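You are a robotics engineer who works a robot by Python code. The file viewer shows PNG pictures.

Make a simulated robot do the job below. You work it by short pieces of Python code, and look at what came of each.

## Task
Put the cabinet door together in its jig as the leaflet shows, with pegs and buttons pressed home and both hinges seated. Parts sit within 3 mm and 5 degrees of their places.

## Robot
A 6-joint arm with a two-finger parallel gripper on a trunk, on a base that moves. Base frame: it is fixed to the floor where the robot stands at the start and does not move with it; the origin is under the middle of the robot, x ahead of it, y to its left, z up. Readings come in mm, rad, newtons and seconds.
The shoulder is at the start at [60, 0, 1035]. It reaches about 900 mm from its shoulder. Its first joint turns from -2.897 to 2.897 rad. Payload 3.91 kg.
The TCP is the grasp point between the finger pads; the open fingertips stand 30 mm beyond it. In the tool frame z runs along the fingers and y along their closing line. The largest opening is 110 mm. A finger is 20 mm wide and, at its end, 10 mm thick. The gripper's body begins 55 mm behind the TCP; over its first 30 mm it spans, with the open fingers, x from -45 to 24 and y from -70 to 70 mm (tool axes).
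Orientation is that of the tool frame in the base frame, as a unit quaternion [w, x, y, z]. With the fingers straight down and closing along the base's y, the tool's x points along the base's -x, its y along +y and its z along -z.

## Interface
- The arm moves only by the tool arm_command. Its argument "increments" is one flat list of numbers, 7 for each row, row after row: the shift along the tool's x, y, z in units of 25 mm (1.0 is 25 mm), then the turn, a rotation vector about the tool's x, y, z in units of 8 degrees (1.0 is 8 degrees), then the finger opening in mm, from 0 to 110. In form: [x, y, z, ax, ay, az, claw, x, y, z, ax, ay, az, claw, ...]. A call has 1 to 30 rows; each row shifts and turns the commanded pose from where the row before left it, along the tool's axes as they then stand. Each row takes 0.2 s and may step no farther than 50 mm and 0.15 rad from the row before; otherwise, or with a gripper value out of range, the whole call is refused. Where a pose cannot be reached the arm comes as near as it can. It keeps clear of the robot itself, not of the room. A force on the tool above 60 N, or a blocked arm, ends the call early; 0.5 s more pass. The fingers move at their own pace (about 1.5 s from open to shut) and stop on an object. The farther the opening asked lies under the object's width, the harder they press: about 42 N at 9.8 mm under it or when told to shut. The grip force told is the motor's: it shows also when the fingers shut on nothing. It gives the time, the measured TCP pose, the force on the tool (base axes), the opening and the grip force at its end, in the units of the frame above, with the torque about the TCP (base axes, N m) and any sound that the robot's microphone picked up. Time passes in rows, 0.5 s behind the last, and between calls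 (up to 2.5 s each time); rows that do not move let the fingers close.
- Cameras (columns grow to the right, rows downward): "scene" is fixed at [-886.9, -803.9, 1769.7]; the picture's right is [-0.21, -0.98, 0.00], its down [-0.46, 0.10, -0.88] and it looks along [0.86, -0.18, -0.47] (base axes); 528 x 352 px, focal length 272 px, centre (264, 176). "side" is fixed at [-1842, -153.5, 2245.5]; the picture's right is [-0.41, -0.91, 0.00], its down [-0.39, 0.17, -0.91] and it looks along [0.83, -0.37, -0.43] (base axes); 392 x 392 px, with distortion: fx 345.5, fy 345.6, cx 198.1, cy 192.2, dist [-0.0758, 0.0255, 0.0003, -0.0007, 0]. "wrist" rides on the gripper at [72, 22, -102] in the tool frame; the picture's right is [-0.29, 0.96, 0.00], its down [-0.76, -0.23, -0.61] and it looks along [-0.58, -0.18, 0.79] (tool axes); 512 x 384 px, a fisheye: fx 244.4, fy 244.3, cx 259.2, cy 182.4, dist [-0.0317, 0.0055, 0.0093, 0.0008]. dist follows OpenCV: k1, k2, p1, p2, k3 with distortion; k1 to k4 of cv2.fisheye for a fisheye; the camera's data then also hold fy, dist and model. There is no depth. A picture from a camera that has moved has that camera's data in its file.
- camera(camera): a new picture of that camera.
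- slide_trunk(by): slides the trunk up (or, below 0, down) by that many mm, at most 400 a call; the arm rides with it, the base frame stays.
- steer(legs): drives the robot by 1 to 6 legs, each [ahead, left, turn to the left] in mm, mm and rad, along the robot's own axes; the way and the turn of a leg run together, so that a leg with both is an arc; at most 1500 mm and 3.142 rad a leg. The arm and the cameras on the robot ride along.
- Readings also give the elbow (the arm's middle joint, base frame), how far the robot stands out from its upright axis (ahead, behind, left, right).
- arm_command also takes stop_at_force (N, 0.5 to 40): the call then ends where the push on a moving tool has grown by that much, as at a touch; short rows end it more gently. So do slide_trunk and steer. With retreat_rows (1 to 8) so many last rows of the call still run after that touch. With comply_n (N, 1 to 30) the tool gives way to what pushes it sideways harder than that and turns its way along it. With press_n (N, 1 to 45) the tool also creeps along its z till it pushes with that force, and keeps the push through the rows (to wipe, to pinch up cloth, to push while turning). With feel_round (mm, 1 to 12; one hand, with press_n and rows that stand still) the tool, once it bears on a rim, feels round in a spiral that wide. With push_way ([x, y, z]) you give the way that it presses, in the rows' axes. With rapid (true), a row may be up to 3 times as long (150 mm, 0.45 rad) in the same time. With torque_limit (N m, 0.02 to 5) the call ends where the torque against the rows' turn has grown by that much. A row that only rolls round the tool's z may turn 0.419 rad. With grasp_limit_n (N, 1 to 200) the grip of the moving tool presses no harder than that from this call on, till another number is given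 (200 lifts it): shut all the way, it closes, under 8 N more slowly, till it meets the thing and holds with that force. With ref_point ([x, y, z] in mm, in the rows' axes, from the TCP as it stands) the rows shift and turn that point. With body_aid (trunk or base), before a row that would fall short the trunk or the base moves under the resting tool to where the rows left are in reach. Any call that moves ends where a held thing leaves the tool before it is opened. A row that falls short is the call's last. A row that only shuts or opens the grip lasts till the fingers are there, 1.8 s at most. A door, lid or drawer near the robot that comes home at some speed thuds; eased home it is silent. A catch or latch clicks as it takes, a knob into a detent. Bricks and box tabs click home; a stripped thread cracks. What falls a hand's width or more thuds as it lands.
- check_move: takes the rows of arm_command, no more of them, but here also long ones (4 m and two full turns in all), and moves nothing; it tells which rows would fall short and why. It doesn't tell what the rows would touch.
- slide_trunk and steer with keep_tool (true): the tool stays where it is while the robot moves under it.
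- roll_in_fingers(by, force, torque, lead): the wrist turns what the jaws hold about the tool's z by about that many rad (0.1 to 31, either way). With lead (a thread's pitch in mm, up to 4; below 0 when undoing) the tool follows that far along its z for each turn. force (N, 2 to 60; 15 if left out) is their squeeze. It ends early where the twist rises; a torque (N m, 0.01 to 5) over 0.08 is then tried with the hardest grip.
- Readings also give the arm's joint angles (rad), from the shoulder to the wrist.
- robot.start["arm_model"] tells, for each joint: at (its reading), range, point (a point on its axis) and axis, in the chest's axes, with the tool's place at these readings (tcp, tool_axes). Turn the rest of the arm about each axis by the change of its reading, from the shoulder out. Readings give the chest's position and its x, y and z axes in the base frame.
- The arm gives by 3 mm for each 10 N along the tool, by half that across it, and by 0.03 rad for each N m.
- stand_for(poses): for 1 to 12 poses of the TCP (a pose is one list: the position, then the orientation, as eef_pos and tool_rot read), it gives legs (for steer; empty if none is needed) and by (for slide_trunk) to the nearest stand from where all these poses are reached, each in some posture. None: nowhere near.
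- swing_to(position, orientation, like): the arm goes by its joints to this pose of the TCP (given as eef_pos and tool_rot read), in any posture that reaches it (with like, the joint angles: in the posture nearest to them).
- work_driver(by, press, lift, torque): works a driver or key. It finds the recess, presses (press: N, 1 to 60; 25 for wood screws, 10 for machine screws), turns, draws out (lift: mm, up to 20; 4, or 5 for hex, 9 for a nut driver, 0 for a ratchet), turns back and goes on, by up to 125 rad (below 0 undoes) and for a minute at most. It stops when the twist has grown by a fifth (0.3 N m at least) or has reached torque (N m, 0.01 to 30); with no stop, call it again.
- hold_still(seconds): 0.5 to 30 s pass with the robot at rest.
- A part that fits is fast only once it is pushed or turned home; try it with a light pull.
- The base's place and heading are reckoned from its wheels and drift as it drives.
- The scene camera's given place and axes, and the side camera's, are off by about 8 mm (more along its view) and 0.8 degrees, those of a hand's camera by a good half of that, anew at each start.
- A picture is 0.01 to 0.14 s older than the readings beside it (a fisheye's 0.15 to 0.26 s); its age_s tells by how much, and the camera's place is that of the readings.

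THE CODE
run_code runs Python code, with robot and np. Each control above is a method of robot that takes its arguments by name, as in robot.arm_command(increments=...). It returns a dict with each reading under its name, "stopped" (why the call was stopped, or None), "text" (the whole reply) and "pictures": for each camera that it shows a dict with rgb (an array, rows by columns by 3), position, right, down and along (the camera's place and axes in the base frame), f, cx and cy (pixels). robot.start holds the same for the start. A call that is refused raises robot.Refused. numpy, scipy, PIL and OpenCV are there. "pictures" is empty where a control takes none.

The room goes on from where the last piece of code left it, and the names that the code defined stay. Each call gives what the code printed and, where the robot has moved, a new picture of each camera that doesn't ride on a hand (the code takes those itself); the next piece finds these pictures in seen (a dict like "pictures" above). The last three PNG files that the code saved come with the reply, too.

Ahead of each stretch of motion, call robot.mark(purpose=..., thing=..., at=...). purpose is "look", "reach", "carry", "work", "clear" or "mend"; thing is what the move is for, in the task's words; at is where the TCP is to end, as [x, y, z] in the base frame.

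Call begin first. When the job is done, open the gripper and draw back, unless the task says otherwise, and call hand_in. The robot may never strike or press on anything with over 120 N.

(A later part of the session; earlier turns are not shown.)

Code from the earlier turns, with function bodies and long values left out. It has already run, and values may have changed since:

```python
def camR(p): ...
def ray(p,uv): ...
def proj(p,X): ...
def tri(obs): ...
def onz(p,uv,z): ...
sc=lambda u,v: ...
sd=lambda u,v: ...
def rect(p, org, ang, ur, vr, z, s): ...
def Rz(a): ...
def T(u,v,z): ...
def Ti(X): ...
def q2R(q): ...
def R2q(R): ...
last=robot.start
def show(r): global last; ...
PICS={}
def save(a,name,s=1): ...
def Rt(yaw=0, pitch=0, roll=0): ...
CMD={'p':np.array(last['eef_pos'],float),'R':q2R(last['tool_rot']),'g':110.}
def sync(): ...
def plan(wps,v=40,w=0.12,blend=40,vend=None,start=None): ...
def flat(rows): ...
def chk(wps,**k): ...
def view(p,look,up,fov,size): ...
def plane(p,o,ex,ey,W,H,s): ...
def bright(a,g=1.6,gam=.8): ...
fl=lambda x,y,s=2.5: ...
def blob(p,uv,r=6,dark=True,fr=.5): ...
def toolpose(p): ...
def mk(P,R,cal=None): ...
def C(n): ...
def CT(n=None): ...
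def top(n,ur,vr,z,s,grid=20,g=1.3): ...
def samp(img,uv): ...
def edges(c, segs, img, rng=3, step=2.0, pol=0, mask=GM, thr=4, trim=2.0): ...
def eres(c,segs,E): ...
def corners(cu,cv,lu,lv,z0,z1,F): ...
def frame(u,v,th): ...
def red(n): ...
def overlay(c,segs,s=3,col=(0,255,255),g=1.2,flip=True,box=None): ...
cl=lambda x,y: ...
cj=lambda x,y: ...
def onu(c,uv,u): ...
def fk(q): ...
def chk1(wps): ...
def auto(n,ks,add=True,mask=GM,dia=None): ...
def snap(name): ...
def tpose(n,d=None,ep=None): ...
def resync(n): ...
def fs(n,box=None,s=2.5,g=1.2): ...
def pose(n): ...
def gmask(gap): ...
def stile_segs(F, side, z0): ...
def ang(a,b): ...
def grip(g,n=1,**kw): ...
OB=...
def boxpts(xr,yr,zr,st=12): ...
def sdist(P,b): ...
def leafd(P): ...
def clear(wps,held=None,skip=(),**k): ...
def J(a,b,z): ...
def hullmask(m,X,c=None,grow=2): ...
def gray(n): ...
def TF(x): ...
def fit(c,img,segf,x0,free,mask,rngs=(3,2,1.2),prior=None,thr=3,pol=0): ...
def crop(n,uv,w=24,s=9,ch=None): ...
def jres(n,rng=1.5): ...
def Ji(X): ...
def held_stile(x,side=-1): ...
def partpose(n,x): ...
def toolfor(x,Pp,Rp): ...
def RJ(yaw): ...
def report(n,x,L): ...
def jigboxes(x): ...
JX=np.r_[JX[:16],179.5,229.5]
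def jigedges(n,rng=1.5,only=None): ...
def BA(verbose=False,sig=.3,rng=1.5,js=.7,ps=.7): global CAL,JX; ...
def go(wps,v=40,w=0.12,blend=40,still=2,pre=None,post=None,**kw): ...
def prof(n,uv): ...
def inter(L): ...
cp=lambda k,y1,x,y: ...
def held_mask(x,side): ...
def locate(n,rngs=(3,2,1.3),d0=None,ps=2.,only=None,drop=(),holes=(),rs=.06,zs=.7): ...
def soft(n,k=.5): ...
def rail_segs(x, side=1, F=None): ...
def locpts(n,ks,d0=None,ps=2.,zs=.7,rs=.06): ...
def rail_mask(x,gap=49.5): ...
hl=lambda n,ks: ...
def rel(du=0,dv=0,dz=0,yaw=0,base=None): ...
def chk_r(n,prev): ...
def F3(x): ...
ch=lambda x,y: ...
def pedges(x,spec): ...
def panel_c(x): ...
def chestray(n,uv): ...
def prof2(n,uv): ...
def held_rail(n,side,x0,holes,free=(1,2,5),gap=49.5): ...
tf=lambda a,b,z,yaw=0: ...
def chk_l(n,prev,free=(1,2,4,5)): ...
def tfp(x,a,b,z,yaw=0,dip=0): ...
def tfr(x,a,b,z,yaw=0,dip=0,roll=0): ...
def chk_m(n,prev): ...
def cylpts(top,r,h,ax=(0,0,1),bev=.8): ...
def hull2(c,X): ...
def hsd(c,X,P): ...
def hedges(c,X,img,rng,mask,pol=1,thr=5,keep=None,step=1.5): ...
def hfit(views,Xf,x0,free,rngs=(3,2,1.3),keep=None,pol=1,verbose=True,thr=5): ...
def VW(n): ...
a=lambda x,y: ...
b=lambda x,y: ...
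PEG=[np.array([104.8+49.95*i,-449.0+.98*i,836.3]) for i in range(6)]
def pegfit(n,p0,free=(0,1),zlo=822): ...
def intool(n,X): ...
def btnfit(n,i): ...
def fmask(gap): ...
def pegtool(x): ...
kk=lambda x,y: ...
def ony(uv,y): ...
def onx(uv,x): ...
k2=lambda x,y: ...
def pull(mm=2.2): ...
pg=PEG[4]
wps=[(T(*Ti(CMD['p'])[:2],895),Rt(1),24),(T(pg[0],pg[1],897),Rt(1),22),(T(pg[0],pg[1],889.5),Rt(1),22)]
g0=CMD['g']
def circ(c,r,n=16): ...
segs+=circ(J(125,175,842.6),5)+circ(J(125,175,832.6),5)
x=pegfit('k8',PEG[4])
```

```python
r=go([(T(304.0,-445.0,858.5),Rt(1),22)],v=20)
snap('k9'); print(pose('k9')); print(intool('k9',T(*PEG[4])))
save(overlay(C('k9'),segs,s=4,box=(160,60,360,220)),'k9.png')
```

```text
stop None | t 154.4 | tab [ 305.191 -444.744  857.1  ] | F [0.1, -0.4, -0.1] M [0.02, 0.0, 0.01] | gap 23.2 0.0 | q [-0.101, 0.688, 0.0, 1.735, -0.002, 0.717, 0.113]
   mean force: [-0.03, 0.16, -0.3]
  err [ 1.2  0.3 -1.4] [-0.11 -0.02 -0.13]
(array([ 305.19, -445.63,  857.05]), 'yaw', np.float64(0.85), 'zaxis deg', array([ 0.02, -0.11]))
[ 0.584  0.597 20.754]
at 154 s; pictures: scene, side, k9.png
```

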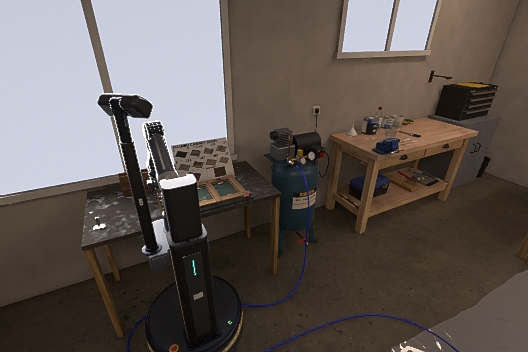

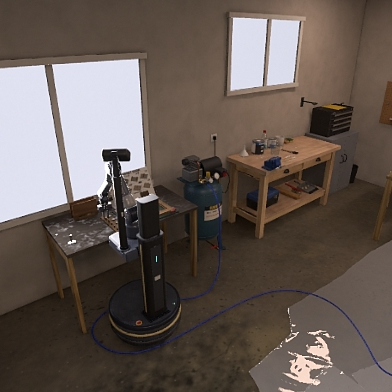

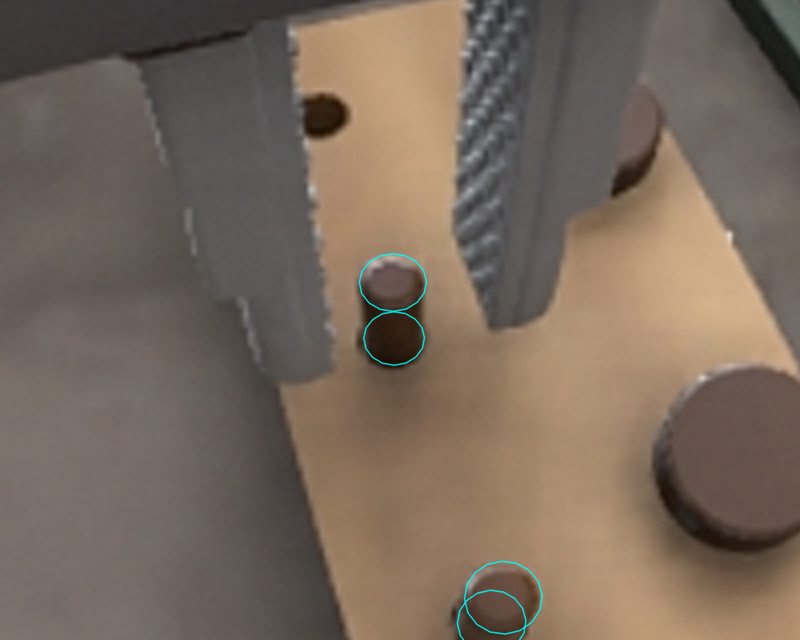

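```python
def peg_carry(h,name,zh=902):
    grip(0,2)
    robot.mark(purpose='carry',thing='peg',at=J(h[0],h[1],862).round(1).tolist())
    p0=Ti(CMD['p'])
    wps=[(T(p0[0],p0[1],910),Rt(1),0),(J(h[0],h[1],912),Rt(1),0),(J(h[0],h[1],zh),Rt(1),0)]
    r=go(wps,blend=25)
    snap(name); print(pose(name))
    H=J(h[0],h[1],JX[3]+20); print('model hole in tool',intool(name,H))
    P,R=tpose(name)
    s=circ(H,5)+circ(P+R@[0,0,51],5)
    save(overlay(C(name),s,s=5,box=(170,60,350,210)),name+'.png')
    return r
peg_carry((125,0),'k10');
```

```text
stop None | t 155.4 | tab [ 305.37 -445.62  857.9 ] | F [-1.0, -0.7, -0.8] M [0.02, -0.01, -0.01] | gap 8.4 42.1 | q [-0.103, 0.688, 0.0, 1.731, -0.002, 0.721, 0.115]
stop None | t 158.3 | tab [ 373.929 -778.196  901.9  ] | F [0.0, -0.2, 0.4] M [0.04, -0.01, 0.02] | gap 8.4 42.0 | q [0.562, 0.888, 0.0, 1.157, -0.002, 1.096, -0.552]
   mean force: [-0.22, -0.3, -0.04]
  err [ 1.9  2.7 -0.1] [-0.11 -0.02 -0.02]
(array([ 374.01, -778.21,  901.61]), 'yaw', np.float64(0.82), 'zaxis deg', array([ 0.04, -0.09]))
model hole in tool [ 2.06  -2.515 68.966]
at 158 s; pictures: scene, side, k10.png
```

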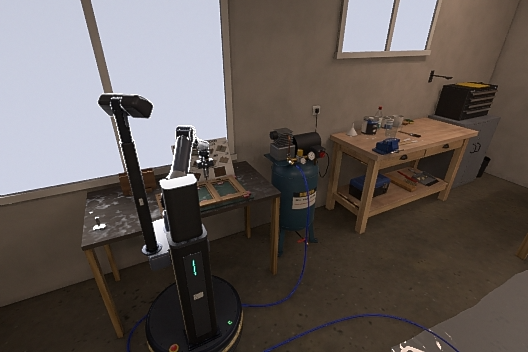

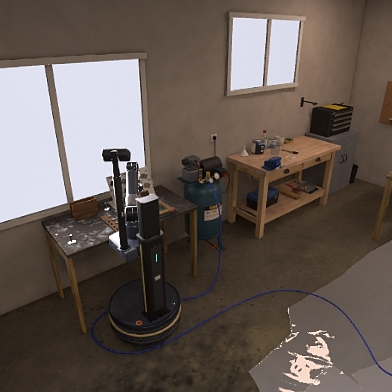

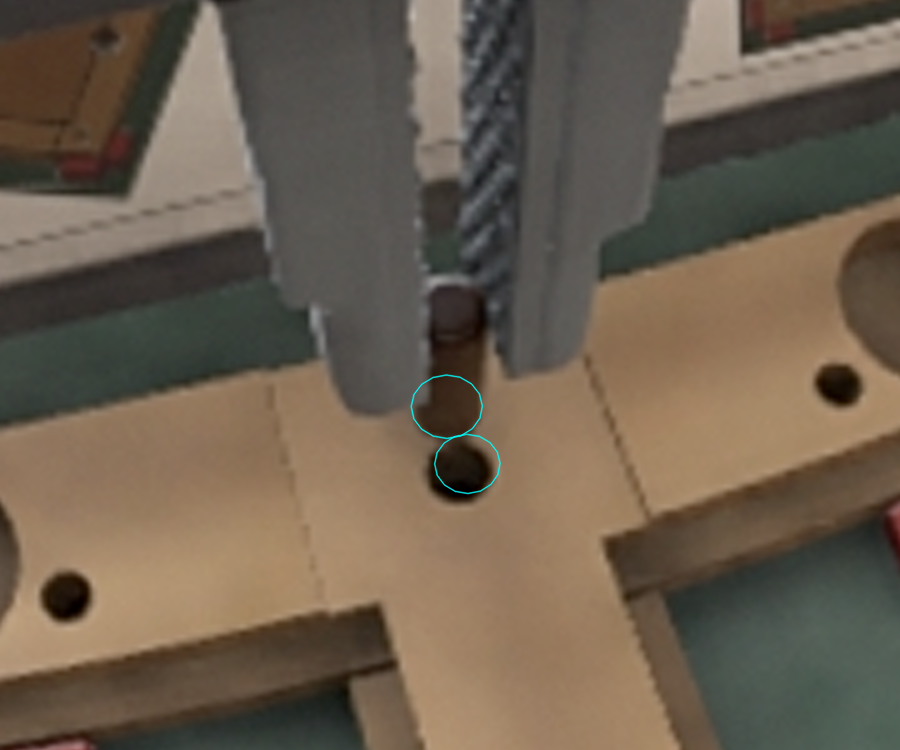

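```python
def holeintool(n,H,r=9):
    c=C(n); uv0=proj(c,H)[0]; uv,rad=blob(PICS[n],uv0,r)
    X=onz(c,[uv],JX[3]+20)[0]; print('hole',Ji(X).round(2),'rad px',round(rad,1),'in tool',intool(n,X).round(2)); return X
X=holeintool('k10',J(124,1,832.6),8)
a=PICS['k10']['rgb'].astype(float).mean(2)
uv=proj(CT(),[[0,0,45],[0,0,51],[5,0,51],[0,-1,45]]);print(uv)
for y in range(116,140): print(y,' '.join('%3d'%v for v in a[y,249:270]))
```

```text
hole [124.75   1.49 832.65] rad px 6.7 in tool [ 2.32 -1.03 68.96]
[[260.226 132.   ]
 [260.148 128.235]
 [258.128 122.08 ]
 [258.817 132.37 ]]
116  84  86  43  12   5   9  11  10  11  10  11   7  10  11   8  41  66  78  80  81  81
117  82  86  54  23   6   8  11  13  11  13  11  11  11  10  10  52  73  74  76  79  81
118  81  83  69  40  11   5  10  12  13  15  13  14  12   9  14  52  70  73  76  77  79
119  81  79  78  61  36  11   9  10  13  15  19  21  20  23  44  61  69  72  73  76  77
120  79  79  79  75  63  45  29  16  12  16  18  30  38  46  60  65  68  69  72  75  76
121  78  77  76  77  76  69  53  35  22  21  24  30  38  49  63  66  68  70  70  72  73
122  77  75  75  75  76  76  61  44  30  24  26  24  27  35  49  56  64  69  70  71  71
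123  77  76  75  75  74  68  45  27  19  19  20  19  18  19  20  30  48  64  70  71  70
124  77  76  75  76  74  67  38  23  20  22  20  20  20  20  20  20  32  51  70  71  72
125  78  77  77  77  72  46  30  23  21  22  24  22  21  21  21  21  24  38  63  68  70
126  79  78  78  77  66  35  28  26  24  23  24  23  24  22  22  21  22  33  59  67  70
127  81  79  77  74  64  32  29  28  25  23  23  23  22  22  21  20  22  31  58  65  67
128  81  78  78  75  63  33  28  26  25  24  22  22  22  20  19  22  26  37  58  61  57
129  81  80  77  76  63  32  28  27  25  23  22  21  20  19  20  36  49  55  59  57  55
130  80  79  79  74  60  32  27  26  25  24  22  21  21  20  19  45  58  59  58  56  55
131  79  80  80  74  57  32  27  26  24  25  22  21  22  19  20  50  62  60  57  56  55
132  81  82  82  73  53  32  27  25  25  24  22  22  20  20  22  51  62  59  57  57  57
133  82  84  84  69  49  29  27  26  24  22  21  20  20  18  18  43  57  59  57  57  56
134  72  84  85  69  45  27  25  23  21  23  22  20  18  15  17  43  59  59  57  56  55
135  66  84  85  68  43  25  23  22  21  20  18  18  16  13  16  42  58  59  57  57  56
136  56  85  86  68  42  24  23  22  21  19  18  17  17  15  22  47  60  60  57  56  57
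137  44  81  86  67  39  24  22  21  21  20  18  18  17  18  30  57  64  60  56  56  57
138  38  68  82  60  31  21  22  22  20  17  18  17  16  16  26  57  67  60  57  56  57
139  26  35  70  58  29  22  23  22  21  18  17  18  15  13  18  57  70  59  57  56  57
at 158 s; pictures: none, as the robot has not moved
```

```python
def peg_press(X,name,off=(0.4,0,0),bias=(0,0),z=886.0,pn=25):
    tgt=np.array(X)-Rt(1)@np.array(off,float); t=Ti(tgt)
    r=go([(T(t[0]+bias[0],t[1]+bias[1],z),Rt(1),0)],v=15)
    e=Ti(r['eef_pos'])[:2]-t[:2]; print('lateral err',e.round(2))
    if r['stopped'] or np.hypot(*e)>2.6: return None
    robot.mark(purpose='work',thing='peg',at=T(t[0],t[1],862).round(1).tolist())
    r=robot.arm_command(increments=[0,0,0,0,0,0,0]*5,press_n=pn,feel_round=3); show(r); print(r['text']); sync()
    snap(name)
    return r
r=peg_press(X,'k11',bias=(-0.5,-0.3))
```

```text
stop None | t 159.4 | tab [ 371.937 -779.837  885.3  ] | F [-1.0, 0.8, -0.2] M [0.0, 0.04, 0.0] | gap 8.4 41.8 | q [0.564, 0.911, 0.0, 1.169, -0.002, 1.061, -0.553]
   mean force: [-0.12, -0.02, 0.31]
  err [ 0.3 -0.2 -0.7] [-0.11 -0.02 -0.13]
lateral err [-0.22 -0.46]
stop stopped in row 5: it sank and bears again, or is held from two sides; the commanded pose is now the measured one | t 164.4 | tab [ 371.963 -779.74   861.1  ] | F [-1.1, 0.1, 2.7] M [-0.02, 0.05, 0.02] | gap 8.4 42.3 | q [0.569, 0.951, 0.0, 1.18, 0.009, 1.004, -0.564]
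t: 164.4
eef_pos: [883.1, -771.9, 861.1]
tool_rot: [0.005, -0.138, 0.99, 0.002]
ft_force: [-1.1, 0.1, 2.7]
mean force: [-0.4, 0.16, 8.62]
wrist_torque: [-0.02, 0.05, 0.02]
finger_gap: 8.4
grasp_force: 42.3
joint angles: [0.569, 0.951, 0.0, 1.18, 0.009, 1.004, -0.564]
elbow: [621.5, -698.2, 1270.6]
joints allow a turn about the tool's z of: [3.491, -2.443]
the tool went since the first touch: [0.9, -0.9, -21.9]
trunk travel left (down, up): [-475.0, 115.0]
robot x, y, heading: [297.2, -643.4, 0.289]
stands out: [579.0, 296.0, 296.0, 351.0]
chest position: [298.6, -637.7, 1033.1]
chest axes: [[0.9589, 0.2838, -0.0007], [-0.2838, 0.9589, 0.0002], [0.0007, 0.0, 1.0]]
heard: snap
stopped in row 5: it sank and bears again, or is held from two sides; the commanded pose is now the measured one
at 164 s; pictures: scene, side
```

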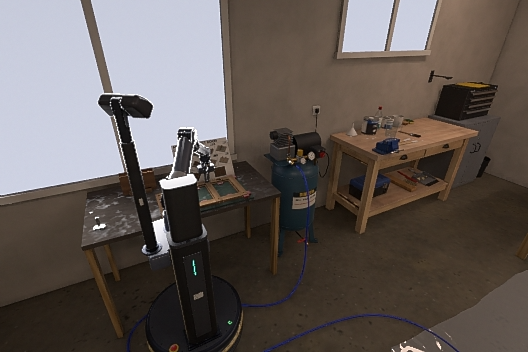

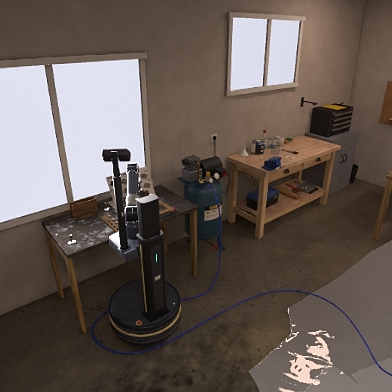

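```python
r=pull(3.0); print(r['text'])
```

```text
stop None | t 165.3 | tab [ 371.989 -779.643  861.3  ] | F [0.2, 0.0, -3.5] M [0.02, 0.02, 0.02] | gap 8.4 41.9 | q [0.569, 0.949, 0.0, 1.182, 0.009, 1.002, -0.564]
  pull mean force [-0.25, -0.45, -2.87]
t: 165.3
eef_pos: [883.1, -771.8, 861.3]
tool_rot: [0.005, -0.138, 0.99, 0.002]
ft_force: [0.2, 0.0, -3.5]
mean force: [-0.25, -0.45, -2.87]
wrist_torque: [0.02, 0.02, 0.02]
finger_gap: 8.4
grasp_force: 41.9
joint angles: [0.569, 0.949, 0.0, 1.182, 0.009, 1.002, -0.564]
elbow: [625.1, -696.0, 1270.0]
joints allow a turn about the tool's z of: [3.491, -2.443]
trunk travel left (down, up): [-475.0, 115.0]
robot x, y, heading: [297.1, -643.4, 0.289]
stands out: [579.0, 296.0, 296.0, 351.0]
chest position: [299.0, -637.8, 1033.4]
chest axes: [[0.9589, 0.2838, -0.001], [-0.2838, 0.9589, 0.0004], [0.0011, -0.0001, 1.0]]
at 165 s; pictures: scene, side
```

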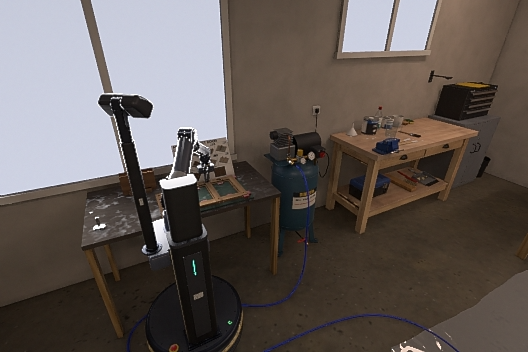

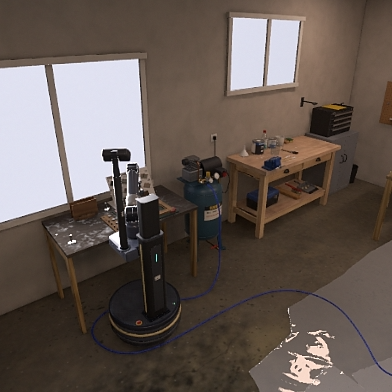

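```python
def peg_fetch(i,name,bias=(-0.5,0.0),zg=859.0):
    pg=PEG[i]; p0=Ti(CMD['p'])
    wps=[(T(p0[0],p0[1],897),Rt(1),24),(T(pg[0]+bias[0],pg[1]+bias[1],899),Rt(1),22),(T(pg[0]+bias[0],pg[1]+bias[1],zg),Rt(1),22)]
    robot.mark(purpose='clear',thing='peg',at=wps[0][0].round(1).tolist())
    grip(24,1)
    robot.mark(purpose='reach',thing='peg',at=wps[-1][0].round(1).tolist())
    r=go(wps,blend=15)
    snap(name); print(pose(name)); print('model peg in tool',intool(name,T(*pg)))
    s=circ(T(*pg),5)+circ(T(pg[0],pg[1],818),5)
    save(overlay(C(name),s,s=4,box=(160,60,360,220)),name+'.png')
    return r
peg_fetch(3,'k12');
```

```text
stop None | t 166.1 | tab [ 373.838 -779.311  863.9  ] | F [0.2, 0.3, 0.5] M [-0.02, 0.01, 0.02] | gap 24.2 0.0 | q [0.567, 0.948, 0.0, 1.18, 0.009, 1.007, -0.562]
stop None | t 169.4 | tab [ 254.737 -447.582  858.1  ] | F [-0.5, -0.7, 0.0] M [0.01, 0.03, 0.01] | gap 21.5 0.0 | q [-0.12, 0.604, 0.0, 1.902, -0.016, 0.635, 0.143]
   mean force: [0.05, 0.63, -0.33]
  err [ 0.6 -1.5 -0.9] [-0.55 -0.19 -0.26]
(array([ 254.9 , -448.01,  857.77]), 'yaw', np.float64(0.77), 'zaxis deg', array([ 0.07, -0.57]))
model peg in tool [ 0.243  2.165 21.449]
at 169 s; pictures: scene, side, k12.png
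```

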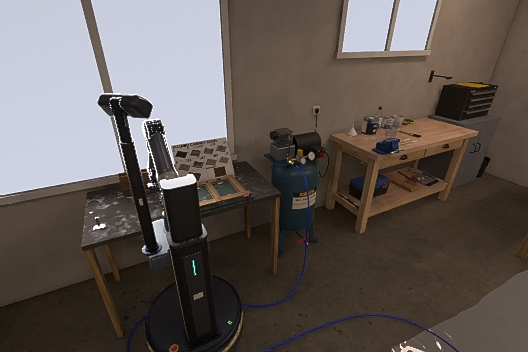

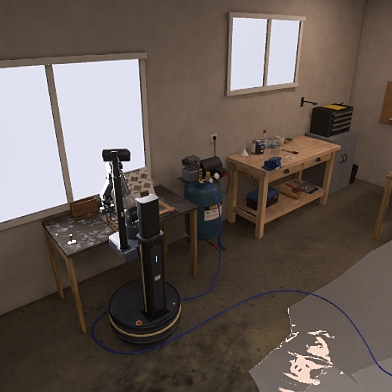

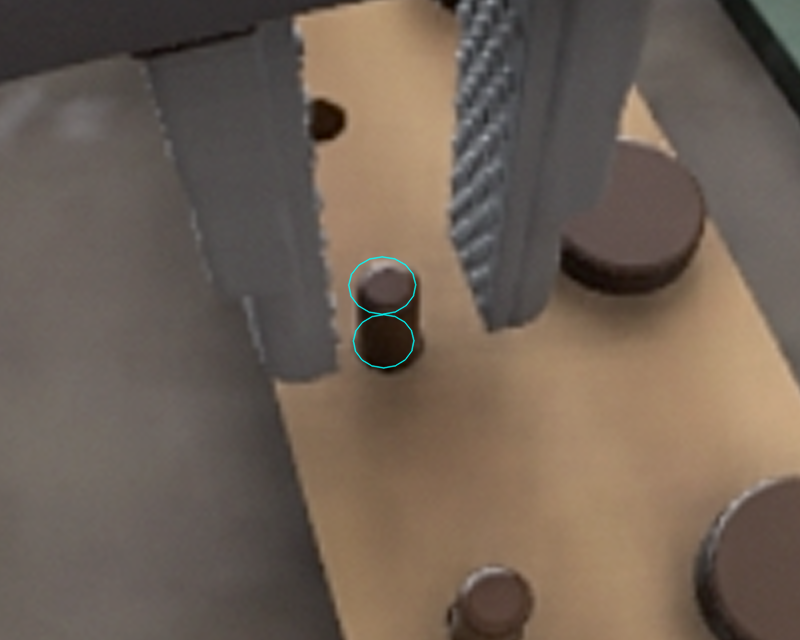

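```python
print(OB['jig']); 
clear([(T(254,-446,910),Rt(1),0),(J(125,-175,912),Rt(1),0),(J(125,-175,862),Rt(1),0)],skip=('jig','tray'))
chk([(T(254,-446,910),Rt(1),0),(J(125,-175,912),Rt(1),0),(J(125,-175,862),Rt(1),0)])
peg_carry((125,-175),'k13');
X=holeintool('k13',J(125,-175,832.6),8)
```

```text
((65, 425), (-1012, -555), (798.5, 835))
{}
18 every row is in reach
stop None | t 170.1 | tab [ 255.105 -447.37   857.6  ] | F [-0.5, -0.2, 0.1] M [0.01, -0.01, -0.02] | gap 8.6 41.9 | q [-0.117, 0.604, 0.0, 1.904, -0.003, 0.628, 0.131]
stop None | t 174.7 | tab [ 380.545 -955.966  900.3  ] | F [0.3, -0.5, 0.3] M [0.01, 0.01, 0.01] | gap 8.6 42.7 | q [0.789, 1.223, 0.0, 0.492, -0.002, 1.419, -0.778]
   mean force: [-0.14, 0.12, 0.16]
  err [ 5.2 -0.1 -1.7] [-0.44 -0.18 -0.13]
(array([ 379.71, -956.32,  900.64]), 'yaw', np.float64(0.89), 'zaxis deg', array([ 0.11, -0.32]))
model hole in tool [ 4.521  0.932 67.974]
hole [ 125.55 -174.54  832.65] rad px 6.2 in tool [ 3.98  1.4  67.97]
at 175 s; pictures: scene, side, k13.png
```

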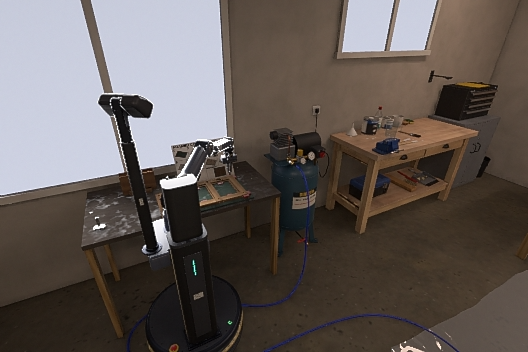

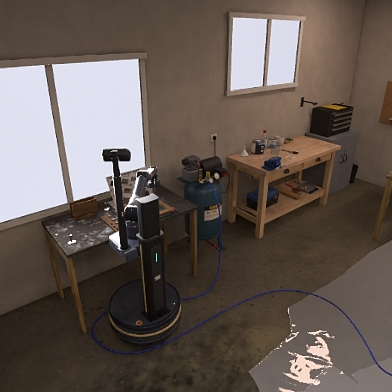

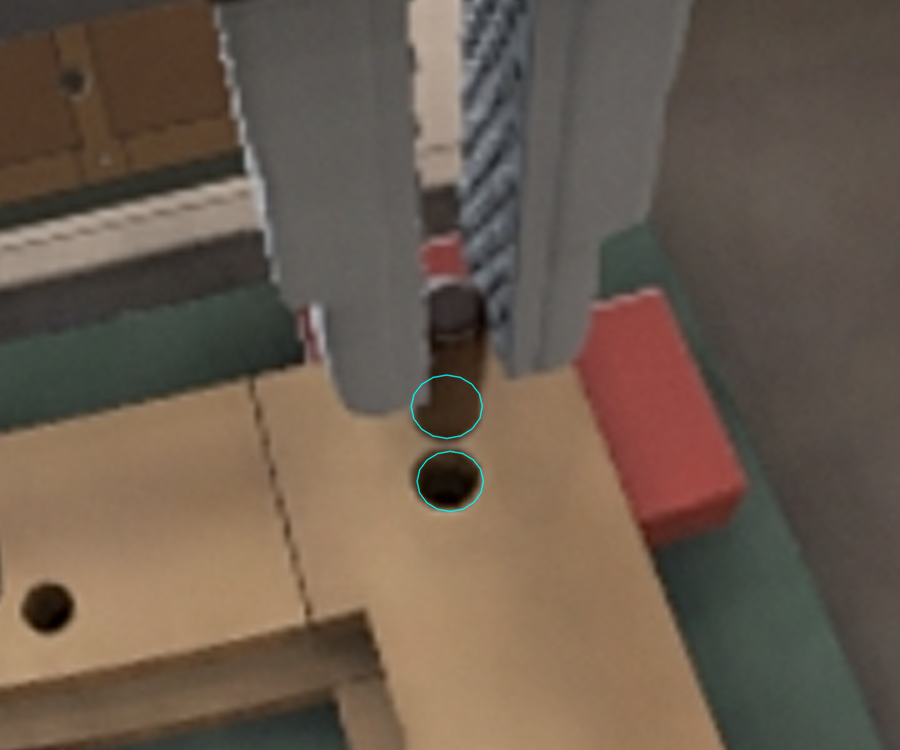

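```python
r=peg_press(X,'k14',off=(0.2,0,0),bias=(-1.0,0.0),z=886.5)
if r and 'snap' in r['text']: pull(3.0)
```

```text
stop None | t 175.8 | tab [ 376.829 -954.763  886.8  ] | F [0.3, 0.5, -0.2] M [-0.02, -0.01, 0.01] | gap 8.6 42.1 | q [0.791, 1.234, 0.0, 0.522, -0.002, 1.381, -0.78]
   mean force: [0.01, -0.37, -0.35]
  err [1.8 0.6 0.3] [-0.44 -0.18 -0.13]
lateral err [0.8 0.6]
stop stopped in row 5: it sank and bears again, or is held from two sides; the commanded pose is now the measured one | t 184.2 | tab [ 377.034 -955.543  860.9  ] | F [-1.9, 1.6, 1.9] M [0.04, 0.04, -0.03] | gap 8.6 42.2 | q [0.794, 1.269, 0.0, 0.527, 0.0, 1.349, -0.784]
t: 184.2
eef_pos: [933.5, -940.4, 860.9]
tool_rot: [-0.001, -0.139, 0.99, 0.002]
ft_force: [-1.9, 1.6, 1.9]
mean force: [-0.49, 0.84, 8.71]
wrist_torque: [0.04, 0.04, -0.03]
finger_gap: 8.6
grasp_force: 42.2
joint angles: [0.794, 1.269, 0.0, 0.527, 0.0, 1.349, -0.784]
elbow: [651.1, -784.9, 1169.3]
joints allow a turn about the tool's z of: [3.665, -2.094]
the tool went since the first touch: [-1.2, -0.9, -10.0]
trunk travel left (down, up): [-475.0, 115.0]
robot x, y, heading: [297.1, -643.4, 0.289]
stands out: [578.0, 296.0, 296.0, 527.0]
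chest position: [297.9, -638.3, 1034.0]
chest axes: [[0.9589, 0.2838, -0.0007], [-0.2838, 0.9589, 0.0006], [0.0008, -0.0003, 1.0]]
heard: snap
stopped in row 5: it sank and bears again, or is held from two sides; the commanded pose is now the measured one
stop None | t 185.1 | tab [ 377.228 -955.595  861.4  ] | F [-2.9, 1.0, -2.7] M [0.01, 0.06, -0.06] | gap 8.6 42.2 | q [0.794, 1.271, 0.0, 0.524, 0.0, 1.353, -0.784]
  pull mean force [-2.15, 0.97, -3.09]
at 185 s; pictures: scene, side
```

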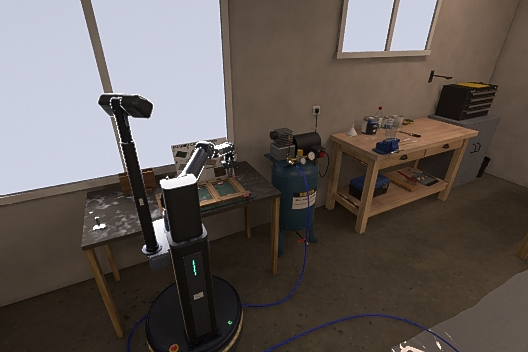

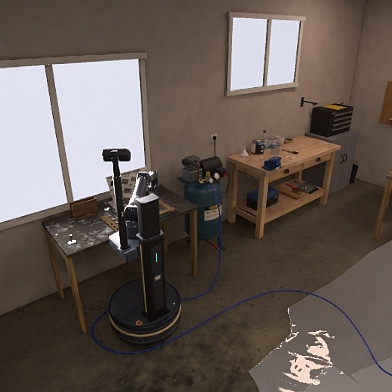

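```python
peg_fetch(2,'k15',bias=(-0.5,1.0));
```

```text
stop None | t 186.3 | tab [ 377.098 -956.078  861.4  ] | F [-0.3, 0.3, -0.1] M [-0.02, 0.0, -0.01] | gap 24.1 0.1 | q [0.794, 1.274, 0.0, 0.517, 0.0, 1.36, -0.784]
stop None | t 191.0 | tab [ 204.251 -445.132  854.3  ] | F [0.3, 0.1, 0.2] M [0.0, -0.02, 0.02] | gap 22.3 0.1 | q [-0.147, 0.532, 0.0, 2.066, -0.007, 0.543, 0.164]
   mean force: [0.14, -0.07, -0.11]
  err [ 0.1  0.9 -4.7] [-0.11 -0.02 -0.13]
(array([ 203.98, -445.89,  854.89]), 'yaw', np.float64(0.85), 'zaxis deg', array([-0.06, -0.16]))
model peg in tool [-0.722 -1.108 18.595]
at 191 s; pictures: scene, side, k15.png
```

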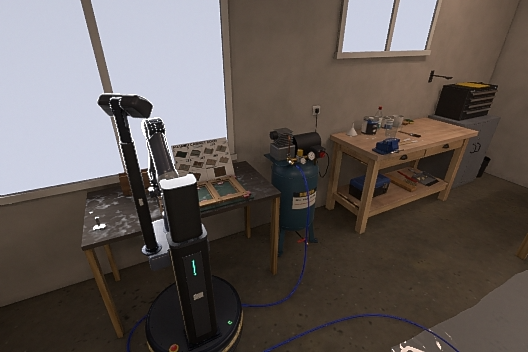

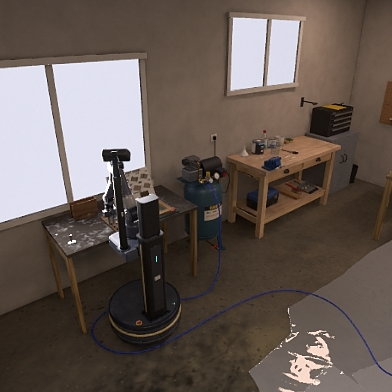

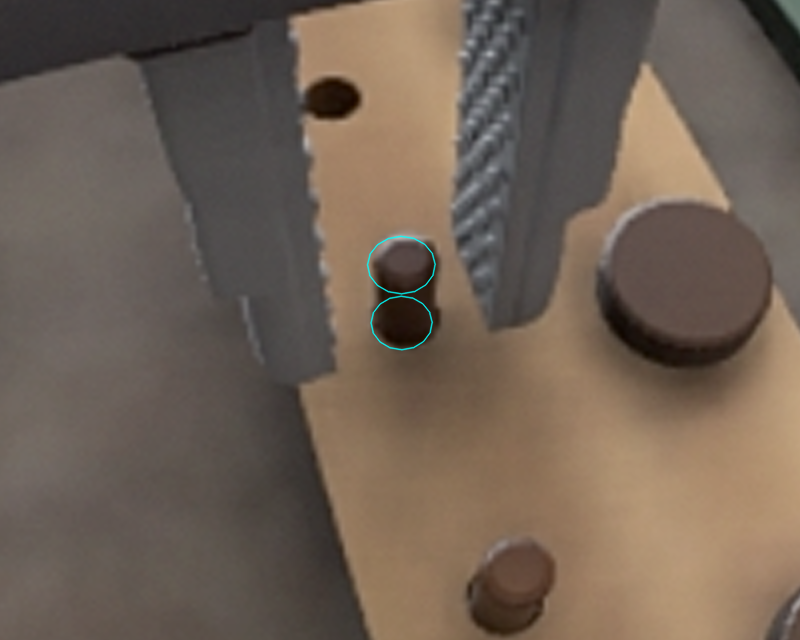

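```python
r=go([rel(0.5,-1.0,1.0)+(22,)],still=1)
snap('k16'); print(pose('k16'), intool('k16',T(*PEG[2])))
```

```text
stop None | t 191.5 | tab [ 202.525 -445.394  855.7  ] | F [-0.6, 0.4, -0.5] M [-0.01, -0.02, -0.02] | gap 22.3 0.1 | q [-0.145, 0.531, 0.0, 2.066, -0.007, 0.545, 0.162]
  err [-2.2  1.6 -4.3] [-0.11 -0.02 -0.13]
(array([ 202.76, -445.96,  855.82]), 'yaw', np.float64(0.79), 'zaxis deg', array([-0.04, -0.19])) [-1.937 -1.045 19.526]
at 192 s; pictures: scene, side
```

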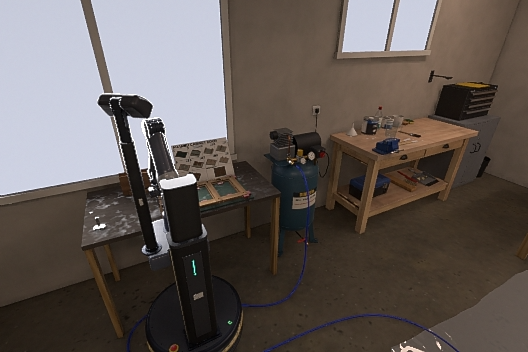

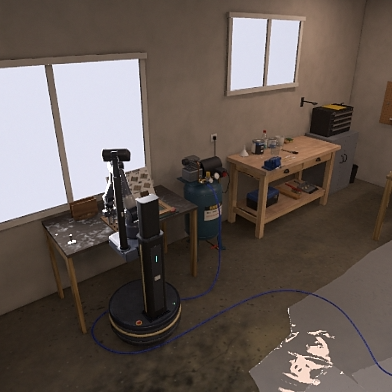

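```python
print(last['text']); print(Ti(CMD['p']))
snap('k17'); print(pose('k17'), intool('k17',T(*PEG[2])))
print(robot.camera(camera='wrist')['text'])
```

```text
t: 191.5
eef_pos: [632.9, -492.8, 855.7]
tool_rot: [0.0, -0.138, 0.99, -0.001]
ft_force: [-0.6, 0.4, -0.5]
wrist_torque: [-0.01, -0.02, -0.02]
finger_gap: 22.3
grasp_force: 0.1
joint angles: [-0.145, 0.531, 0.0, 2.066, -0.007, 0.545, 0.162]
elbow: [499.8, -555.1, 1362.5]
joints allow a turn about the tool's z of: [2.793, -3.142]
trunk travel left (down, up): [-475.0, 115.0]
robot x, y, heading: [297.2, -643.4, 0.289]
stands out: [415.0, 296.0, 296.0, 296.0]
chest position: [298.4, -638.0, 1033.9]
chest axes: [[0.9589, 0.2838, -0.0005], [-0.2838, 0.9589, -0.0006], [0.0003, 0.0007, 1.0]]
[ 204.719 -447.03   860.   ]
(array([ 202.76, -445.96,  855.82]), 'yaw', np.float64(0.79), 'zaxis deg', array([-0.04, -0.19])) [-1.937 -1.045 19.526]
taken
at 192 s; pictures: none, as the robot has not moved
```

```python
r=go([rel(1.0,-0.5,2.0)+(22,)],still=1)
snap('k17'); print(pose('k17'), intool('k17',T(*PEG[2])))
```

```text
stop None | t 192.0 | tab [ 204.822 -447.252  859.   ] | F [-0.5, -0.5, 0.0] M [0.02, 0.01, -0.03] | gap 22.3 0.0 | q [-0.141, 0.522, 0.0, 2.065, -0.007, 0.555, 0.157]
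  err [-0.9  0.3 -3. ] [-0.11 -0.02 -0.13]
(array([ 204.53, -447.1 ,  859.26]), 'yaw', np.float64(0.78), 'zaxis deg', array([ 0.02, -0.15])) [-0.164  0.119 22.962]
at 192 s; pictures: scene, side
```

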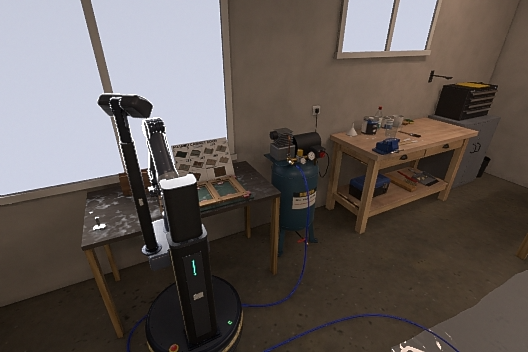

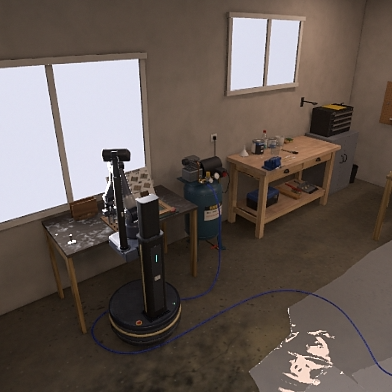

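```python
w=[(T(204,-446,910),Rt(1),0),(J(-125,-175,912),Rt(1),0),(J(-125,-175,862),Rt(1),0)]
clear(w,skip=('jig','tray')); chk(w)
show(robot.arm_command(increments=[0,0,1.5/25,0,0,0,0])); CMD['p']=CMD['p']+CMD['R']@[0,0,1.5]; CMD['g']=0.
peg_carry((-125,-175),'k18',zh=904);
X=holeintool('k18',J(-125,-175,832.6),8)
```

```text
{}
18 every row is in reach
stop None | t 192.7 | tab [ 205.512 -446.608  857.6  ] | F [0.2, 0.0, 2.3] M [0.03, 0.02, 0.04] | gap 8.5 41.6 | q [-0.14, 0.525, 0.0, 2.065, -0.007, 0.553, 0.157]
stop None | t 193.2 | tab [ 205.512 -446.608  857.6  ] | F [-0.3, 0.6, 2.3] M [0.05, -0.04, -0.01] | gap 8.5 42.1 | q [-0.14, 0.524, 0.0, 2.065, -0.007, 0.552, 0.157]
stop None | t 197.7 | tab [ 124.485 -961.895  902.9  ] | F [0.3, 0.5, 0.2] M [-0.02, -0.02, 0.01] | gap 8.5 42.2 | q [1.147, 0.808, 0.0, 1.307, -0.002, 1.023, -1.134]
   mean force: [-0.2, 0.01, -0.03]
  err [-0.9 -1.4 -1.1] [-0.11 -0.02 -0.13]
(array([ 124.09, -962.25,  902.57]), 'yaw', np.float64(0.78), 'zaxis deg', array([-0.04, -0.19]))
model hole in tool [-1.325  1.963 69.909]
hole [-124.11 -175.07  832.65] rad px 6.9 in tool [-2.21  1.9  69.91]
at 198 s; pictures: scene, side, k18.png
```

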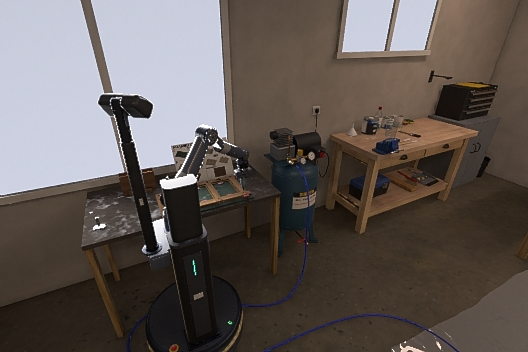

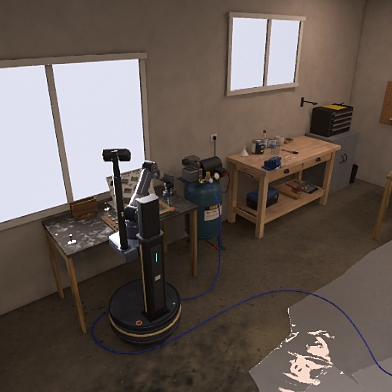

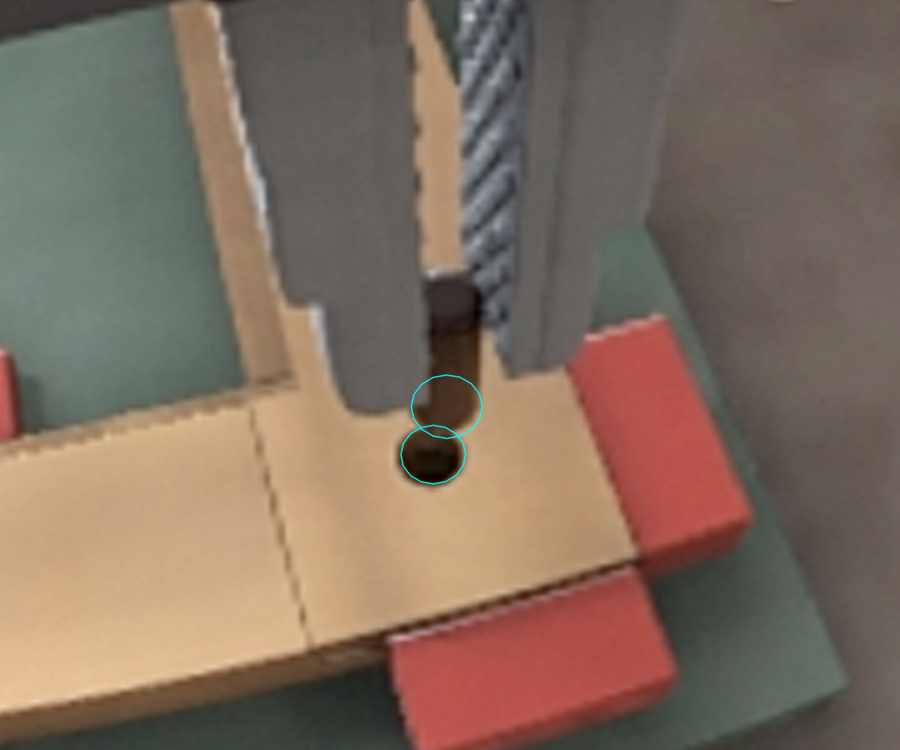

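```python
r=peg_press(J(-125.2,-174.7,832.6),'k19',off=(-1.0,0,0),bias=(0.3,0.3),z=887.0)
if r and 'snap' in r['text']: pull(3.0)
```

```text
stop None | t 198.8 | tab [ 124.449 -959.711  883.4  ] | F [-1.1, 0.0, -0.8] M [0.04, -0.01, -0.01] | gap 8.5 42.0 | q [1.147, 0.834, 0.0, 1.325, -0.002, 0.979, -1.134]
   mean force: [0.08, 0.25, -0.18]
  err [ 0.   0.2 -3.6] [-0.11 -0.02 -0.13]
lateral err [0.31 0.51]
stop stopped in row 5: it sank and bears again, or is held from two sides; the commanded pose is now the measured one | t 203.9 | tab [ 124.402 -961.044  861.8  ] | F [-1.0, 1.6, 1.7] M [0.02, 0.01, 0.0] | gap 8.5 42.5 | q [1.152, 0.876, 0.0, 1.332, 0.012, 0.932, -1.147]
t: 203.9
eef_pos: [690.9, -1011.1, 861.8]
tool_rot: [0.005, -0.138, 0.99, 0.001]
ft_force: [-1.0, 1.6, 1.7]
mean force: [0.24, 0.77, 9.68]
wrist_torque: [0.02, 0.01, 0.0]
finger_gap: 8.5
grasp_force: 42.5
joint angles: [1.152, 0.876, 0.0, 1.332, 0.012, 0.932, -1.147]
elbow: [526.3, -820.2, 1288.2]
joints allow a turn about the tool's z of: [4.014, -1.745]
the tool went since the first touch: [0.0, -0.3, -10.6]
trunk travel left (down, up): [-475.0, 115.0]
robot x, y, heading: [297.2, -643.4, 0.289]
stands out: [321.0, 296.0, 296.0, 525.0]
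chest position: [298.9, -638.4, 1034.9]
chest axes: [[0.9589, 0.2838, -0.0002], [-0.2838, 0.9589, 0.0006], [0.0004, -0.0006, 1.0]]
heard: snap
stopped in row 5: it sank and bears again, or is held from two sides; the commanded pose is now the measured one
stop None | t 204.8 | tab [ 123.693 -961.372  862.   ] | F [-1.2, 1.3, -3.1] M [0.05, 0.04, 0.0] | gap 8.5 41.7 | q [1.152, 0.876, 0.0, 1.328, 0.012, 0.937, -1.147]
  pull mean force [-1.12, 1.3, -2.6]
at 205 s; pictures: scene, side
```

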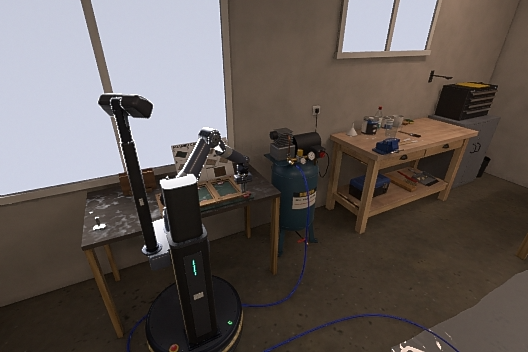

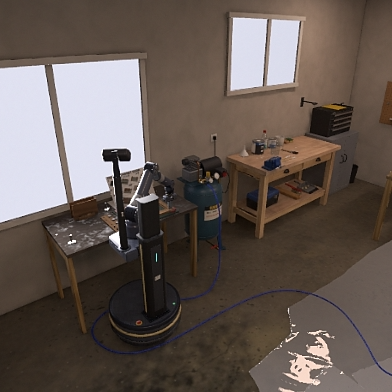

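```python
p0=Ti(CMD['p']);w=[(T(p0[0],p0[1],897),Rt(1),24),(T(154.5,-448,899),Rt(1),22),(T(154.5,-448,859),Rt(1),22)]
clear(w,skip=('jig','tray')); chk(w)
peg_fetch(1,'k20',bias=(0.3,0.3),zg=860.5);
```

```text
{}
17 every row is in reach
stop None | t 205.6 | tab [ 125.192 -963.12   864.4  ] | F [0.0, -0.2, 0.1] M [-0.01, -0.01, 0.01] | gap 24.4 0.1 | q [1.152, 0.874, 0.0, 1.323, 0.012, 0.942, -1.147]
stop None | t 210.3 | tab [ 153.854 -448.917  860.3  ] | F [0.6, -0.9, -0.7] M [-0.01, 0.04, 0.0] | gap 22.3 0.0 | q [-0.162, 0.443, 0.0, 2.217, 0.003, 0.485, 0.173]
   mean force: [-0.07, 0.12, -0.2]
  err [-1.2 -1.2 -0.2] [-0.15  0.21 -0.26]
(array([ 153.83, -449.3 ,  859.91]), 'yaw', np.float64(0.7), 'zaxis deg', array([-0.17,  0.04]))
model peg in tool [-1.007  1.25  23.605]
at 210 s; pictures: scene, side, k20.png
```

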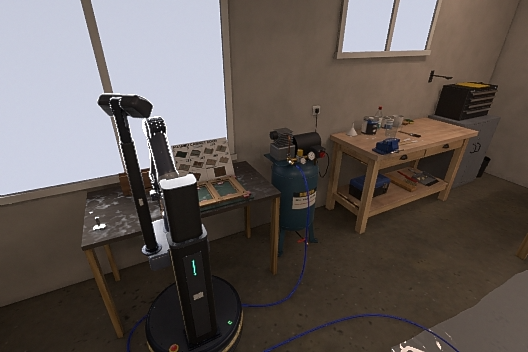

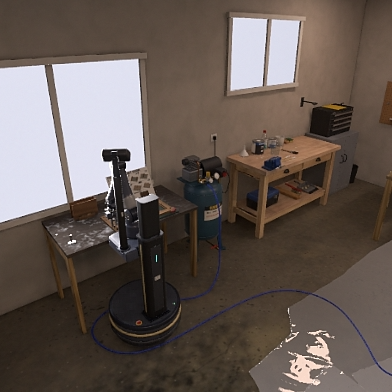

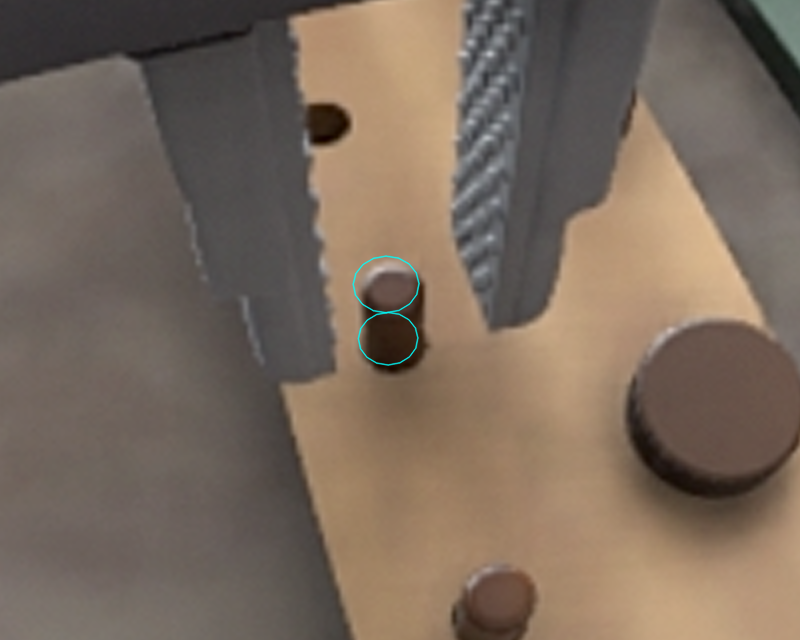

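```python
def peg_carry(h,name,zh=904,dz=0.):
    show(robot.arm_command(increments=[0,0,dz/25,0,0,0,0]+[0,0,0,0,0,0,0])); CMD['p']=CMD['p']+CMD['R']@[0,0,dz]; CMD['g']=0.
    if not 7<last['finger_gap']<10.5 or last['grasp_force']<30: print('grip not as expected'); return
    robot.mark(purpose='carry',thing='peg',at=J(h[0],h[1],862).round(1).tolist())
    p0=Ti(CMD['p'])
    wps=[(T(p0[0],p0[1],910),Rt(1),0),(J(h[0],h[1],912),Rt(1),0),(J(h[0],h[1],zh),Rt(1),0)]
    r=go(wps,blend=25)
    snap(name); print(pose(name))
    H=J(h[0],h[1],JX[3]+20); print('model hole in tool',intool(name,H))
    P,R=tpose(name)
    s=circ(H,5)+circ(P+R@[0,0,51],5)
    save(overlay(C(name),s,s=5,box=(170,60,350,210)),name+'.png')
    return r
w=[(T(154,-448,910),Rt(1),0),(J(-125,0,912),Rt(1),0),(J(-125,0,862),Rt(1),0)]
clear(w,skip=('jig','tray')); chk(w)
if peg_carry((-125,0),'k21',dz=1.8): X=holeintool('k21',J(-125,0,832.6),8)
```

```text
{}
13 every row is in reach
stop None | t 211.0 | tab [ 156.193 -448.301  858.7  ] | F [0.7, 0.4, -0.6] M [0.06, -0.02, 0.01] | gap 8.1 41.5 | q [-0.162, 0.45, 0.0, 2.213, 0.003, 0.48, 0.171]
stop None | t 214.1 | tab [ 120.638 -785.385  903.2  ] | F [0.0, 0.1, -0.5] M [-0.01, 0.02, 0.0] | gap 8.5 41.9 | q [0.942, 0.499, 0.0, 1.866, 0.002, 0.777, -0.93]
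   mean force: [0.3, 0.06, -0.28]
  err [-1.4  0.1 -0.8] [ 0.13 -0.1  -0.13]
(array([ 120.72, -784.93,  903.14]), 'yaw', np.float64(0.81), 'zaxis deg', array([-0.01,  0.11]))
model hole in tool [-1.36  -0.757 70.483]
hole [-123.81   -0.33  832.65] rad px 7.1 in tool [-2.55 -1.08 70.48]
at 214 s; pictures: scene, side, k21.png
```

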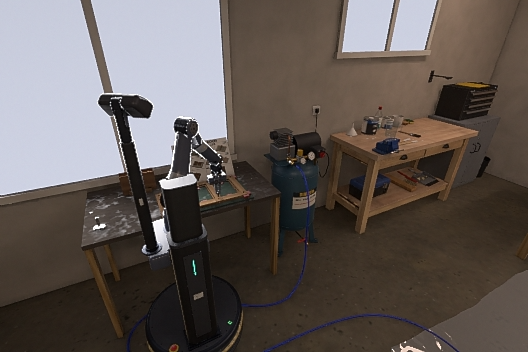

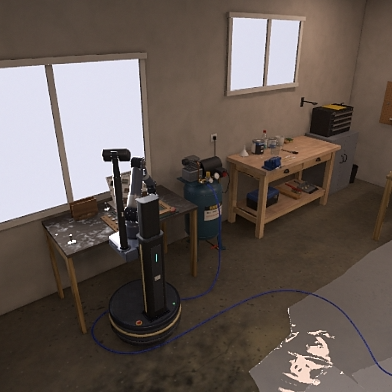

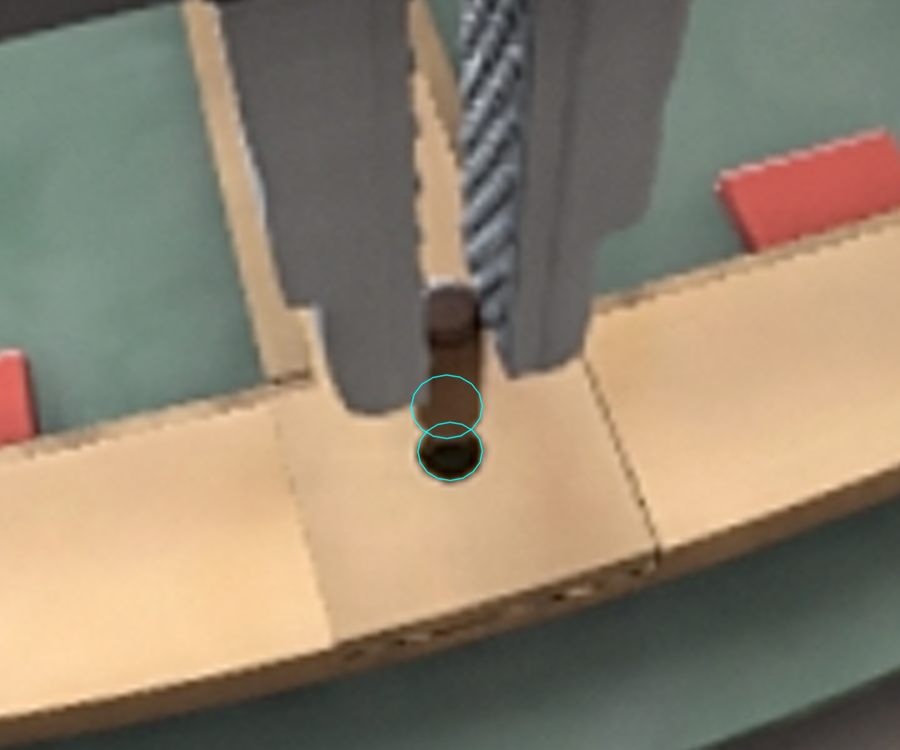

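```python
r=peg_press(J(-125.2,0,832.6),'k22',off=(-0.3,0,0),bias=(0.3,0.0),z=888.0)
if r and 'snap' in r['text']: pull(3.0)
```

```text
stop None | t 215.2 | tab [ 121.573 -784.6    886.7  ] | F [-0.3, 0.0, 0.1] M [-0.02, 0.02, -0.04] | gap 8.5 42.4 | q [0.942, 0.539, 0.0, 1.874, 0.002, 0.73, -0.93]
   mean force: [0.15, -0.33, -0.01]
  err [-0.3  0.9 -1.3] [-0.02  0.11 -0.37]
lateral err [-0.    0.94]
stop stopped in row 5: it sank and bears again, or is held from two sides; the commanded pose is now the measured one | t 221.1 | tab [ 123.439 -786.135  861.1  ] | F [-1.0, -0.3, -0.8] M [-0.03, -0.02, -0.03] | gap 8.5 41.5 | q [0.937, 0.606, 0.0, 1.88, -0.009, 0.66, -0.916]
t: 221.1
eef_pos: [644.7, -842.4, 861.1]
tool_rot: [-0.003, -0.137, 0.991, -0.001]
ft_force: [-1.0, -0.3, -0.8]
mean force: [-0.24, 0.03, 10.94]
wrist_torque: [-0.03, -0.02, -0.03]
finger_gap: 8.5
grasp_force: 41.5
joint angles: [0.937, 0.606, 0.0, 1.88, -0.009, 0.66, -0.916]
elbow: [498.7, -732.2, 1351.6]
joints allow a turn about the tool's z of: [3.84, -2.094]
the tool went since the first touch: [0.2, -0.2, -12.7]
trunk travel left (down, up): [-475.0, 115.0]
robot x, y, heading: [297.2, -643.4, 0.289]
stands out: [333.0, 296.0, 296.0, 353.0]
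chest position: [298.1, -638.5, 1033.7]
chest axes: [[0.9589, 0.2838, -0.0002], [-0.2838, 0.9589, 0.0003], [0.0003, -0.0002, 1.0]]
heard: snap
stopped in row 5: it sank and bears again, or is held from two sides; the commanded pose is now the measured one
stop None | t 222.0 | tab [ 122.525 -785.683  862.4  ] | F [-0.6, -0.6, -4.7] M [-0.01, 0.07, -0.04] | gap 8.5 41.8 | q [0.937, 0.602, 0.0, 1.88, -0.01, 0.665, -0.915]
  pull mean force [-0.48, 0.04, -4.73]
at 222 s; pictures: scene, side
```

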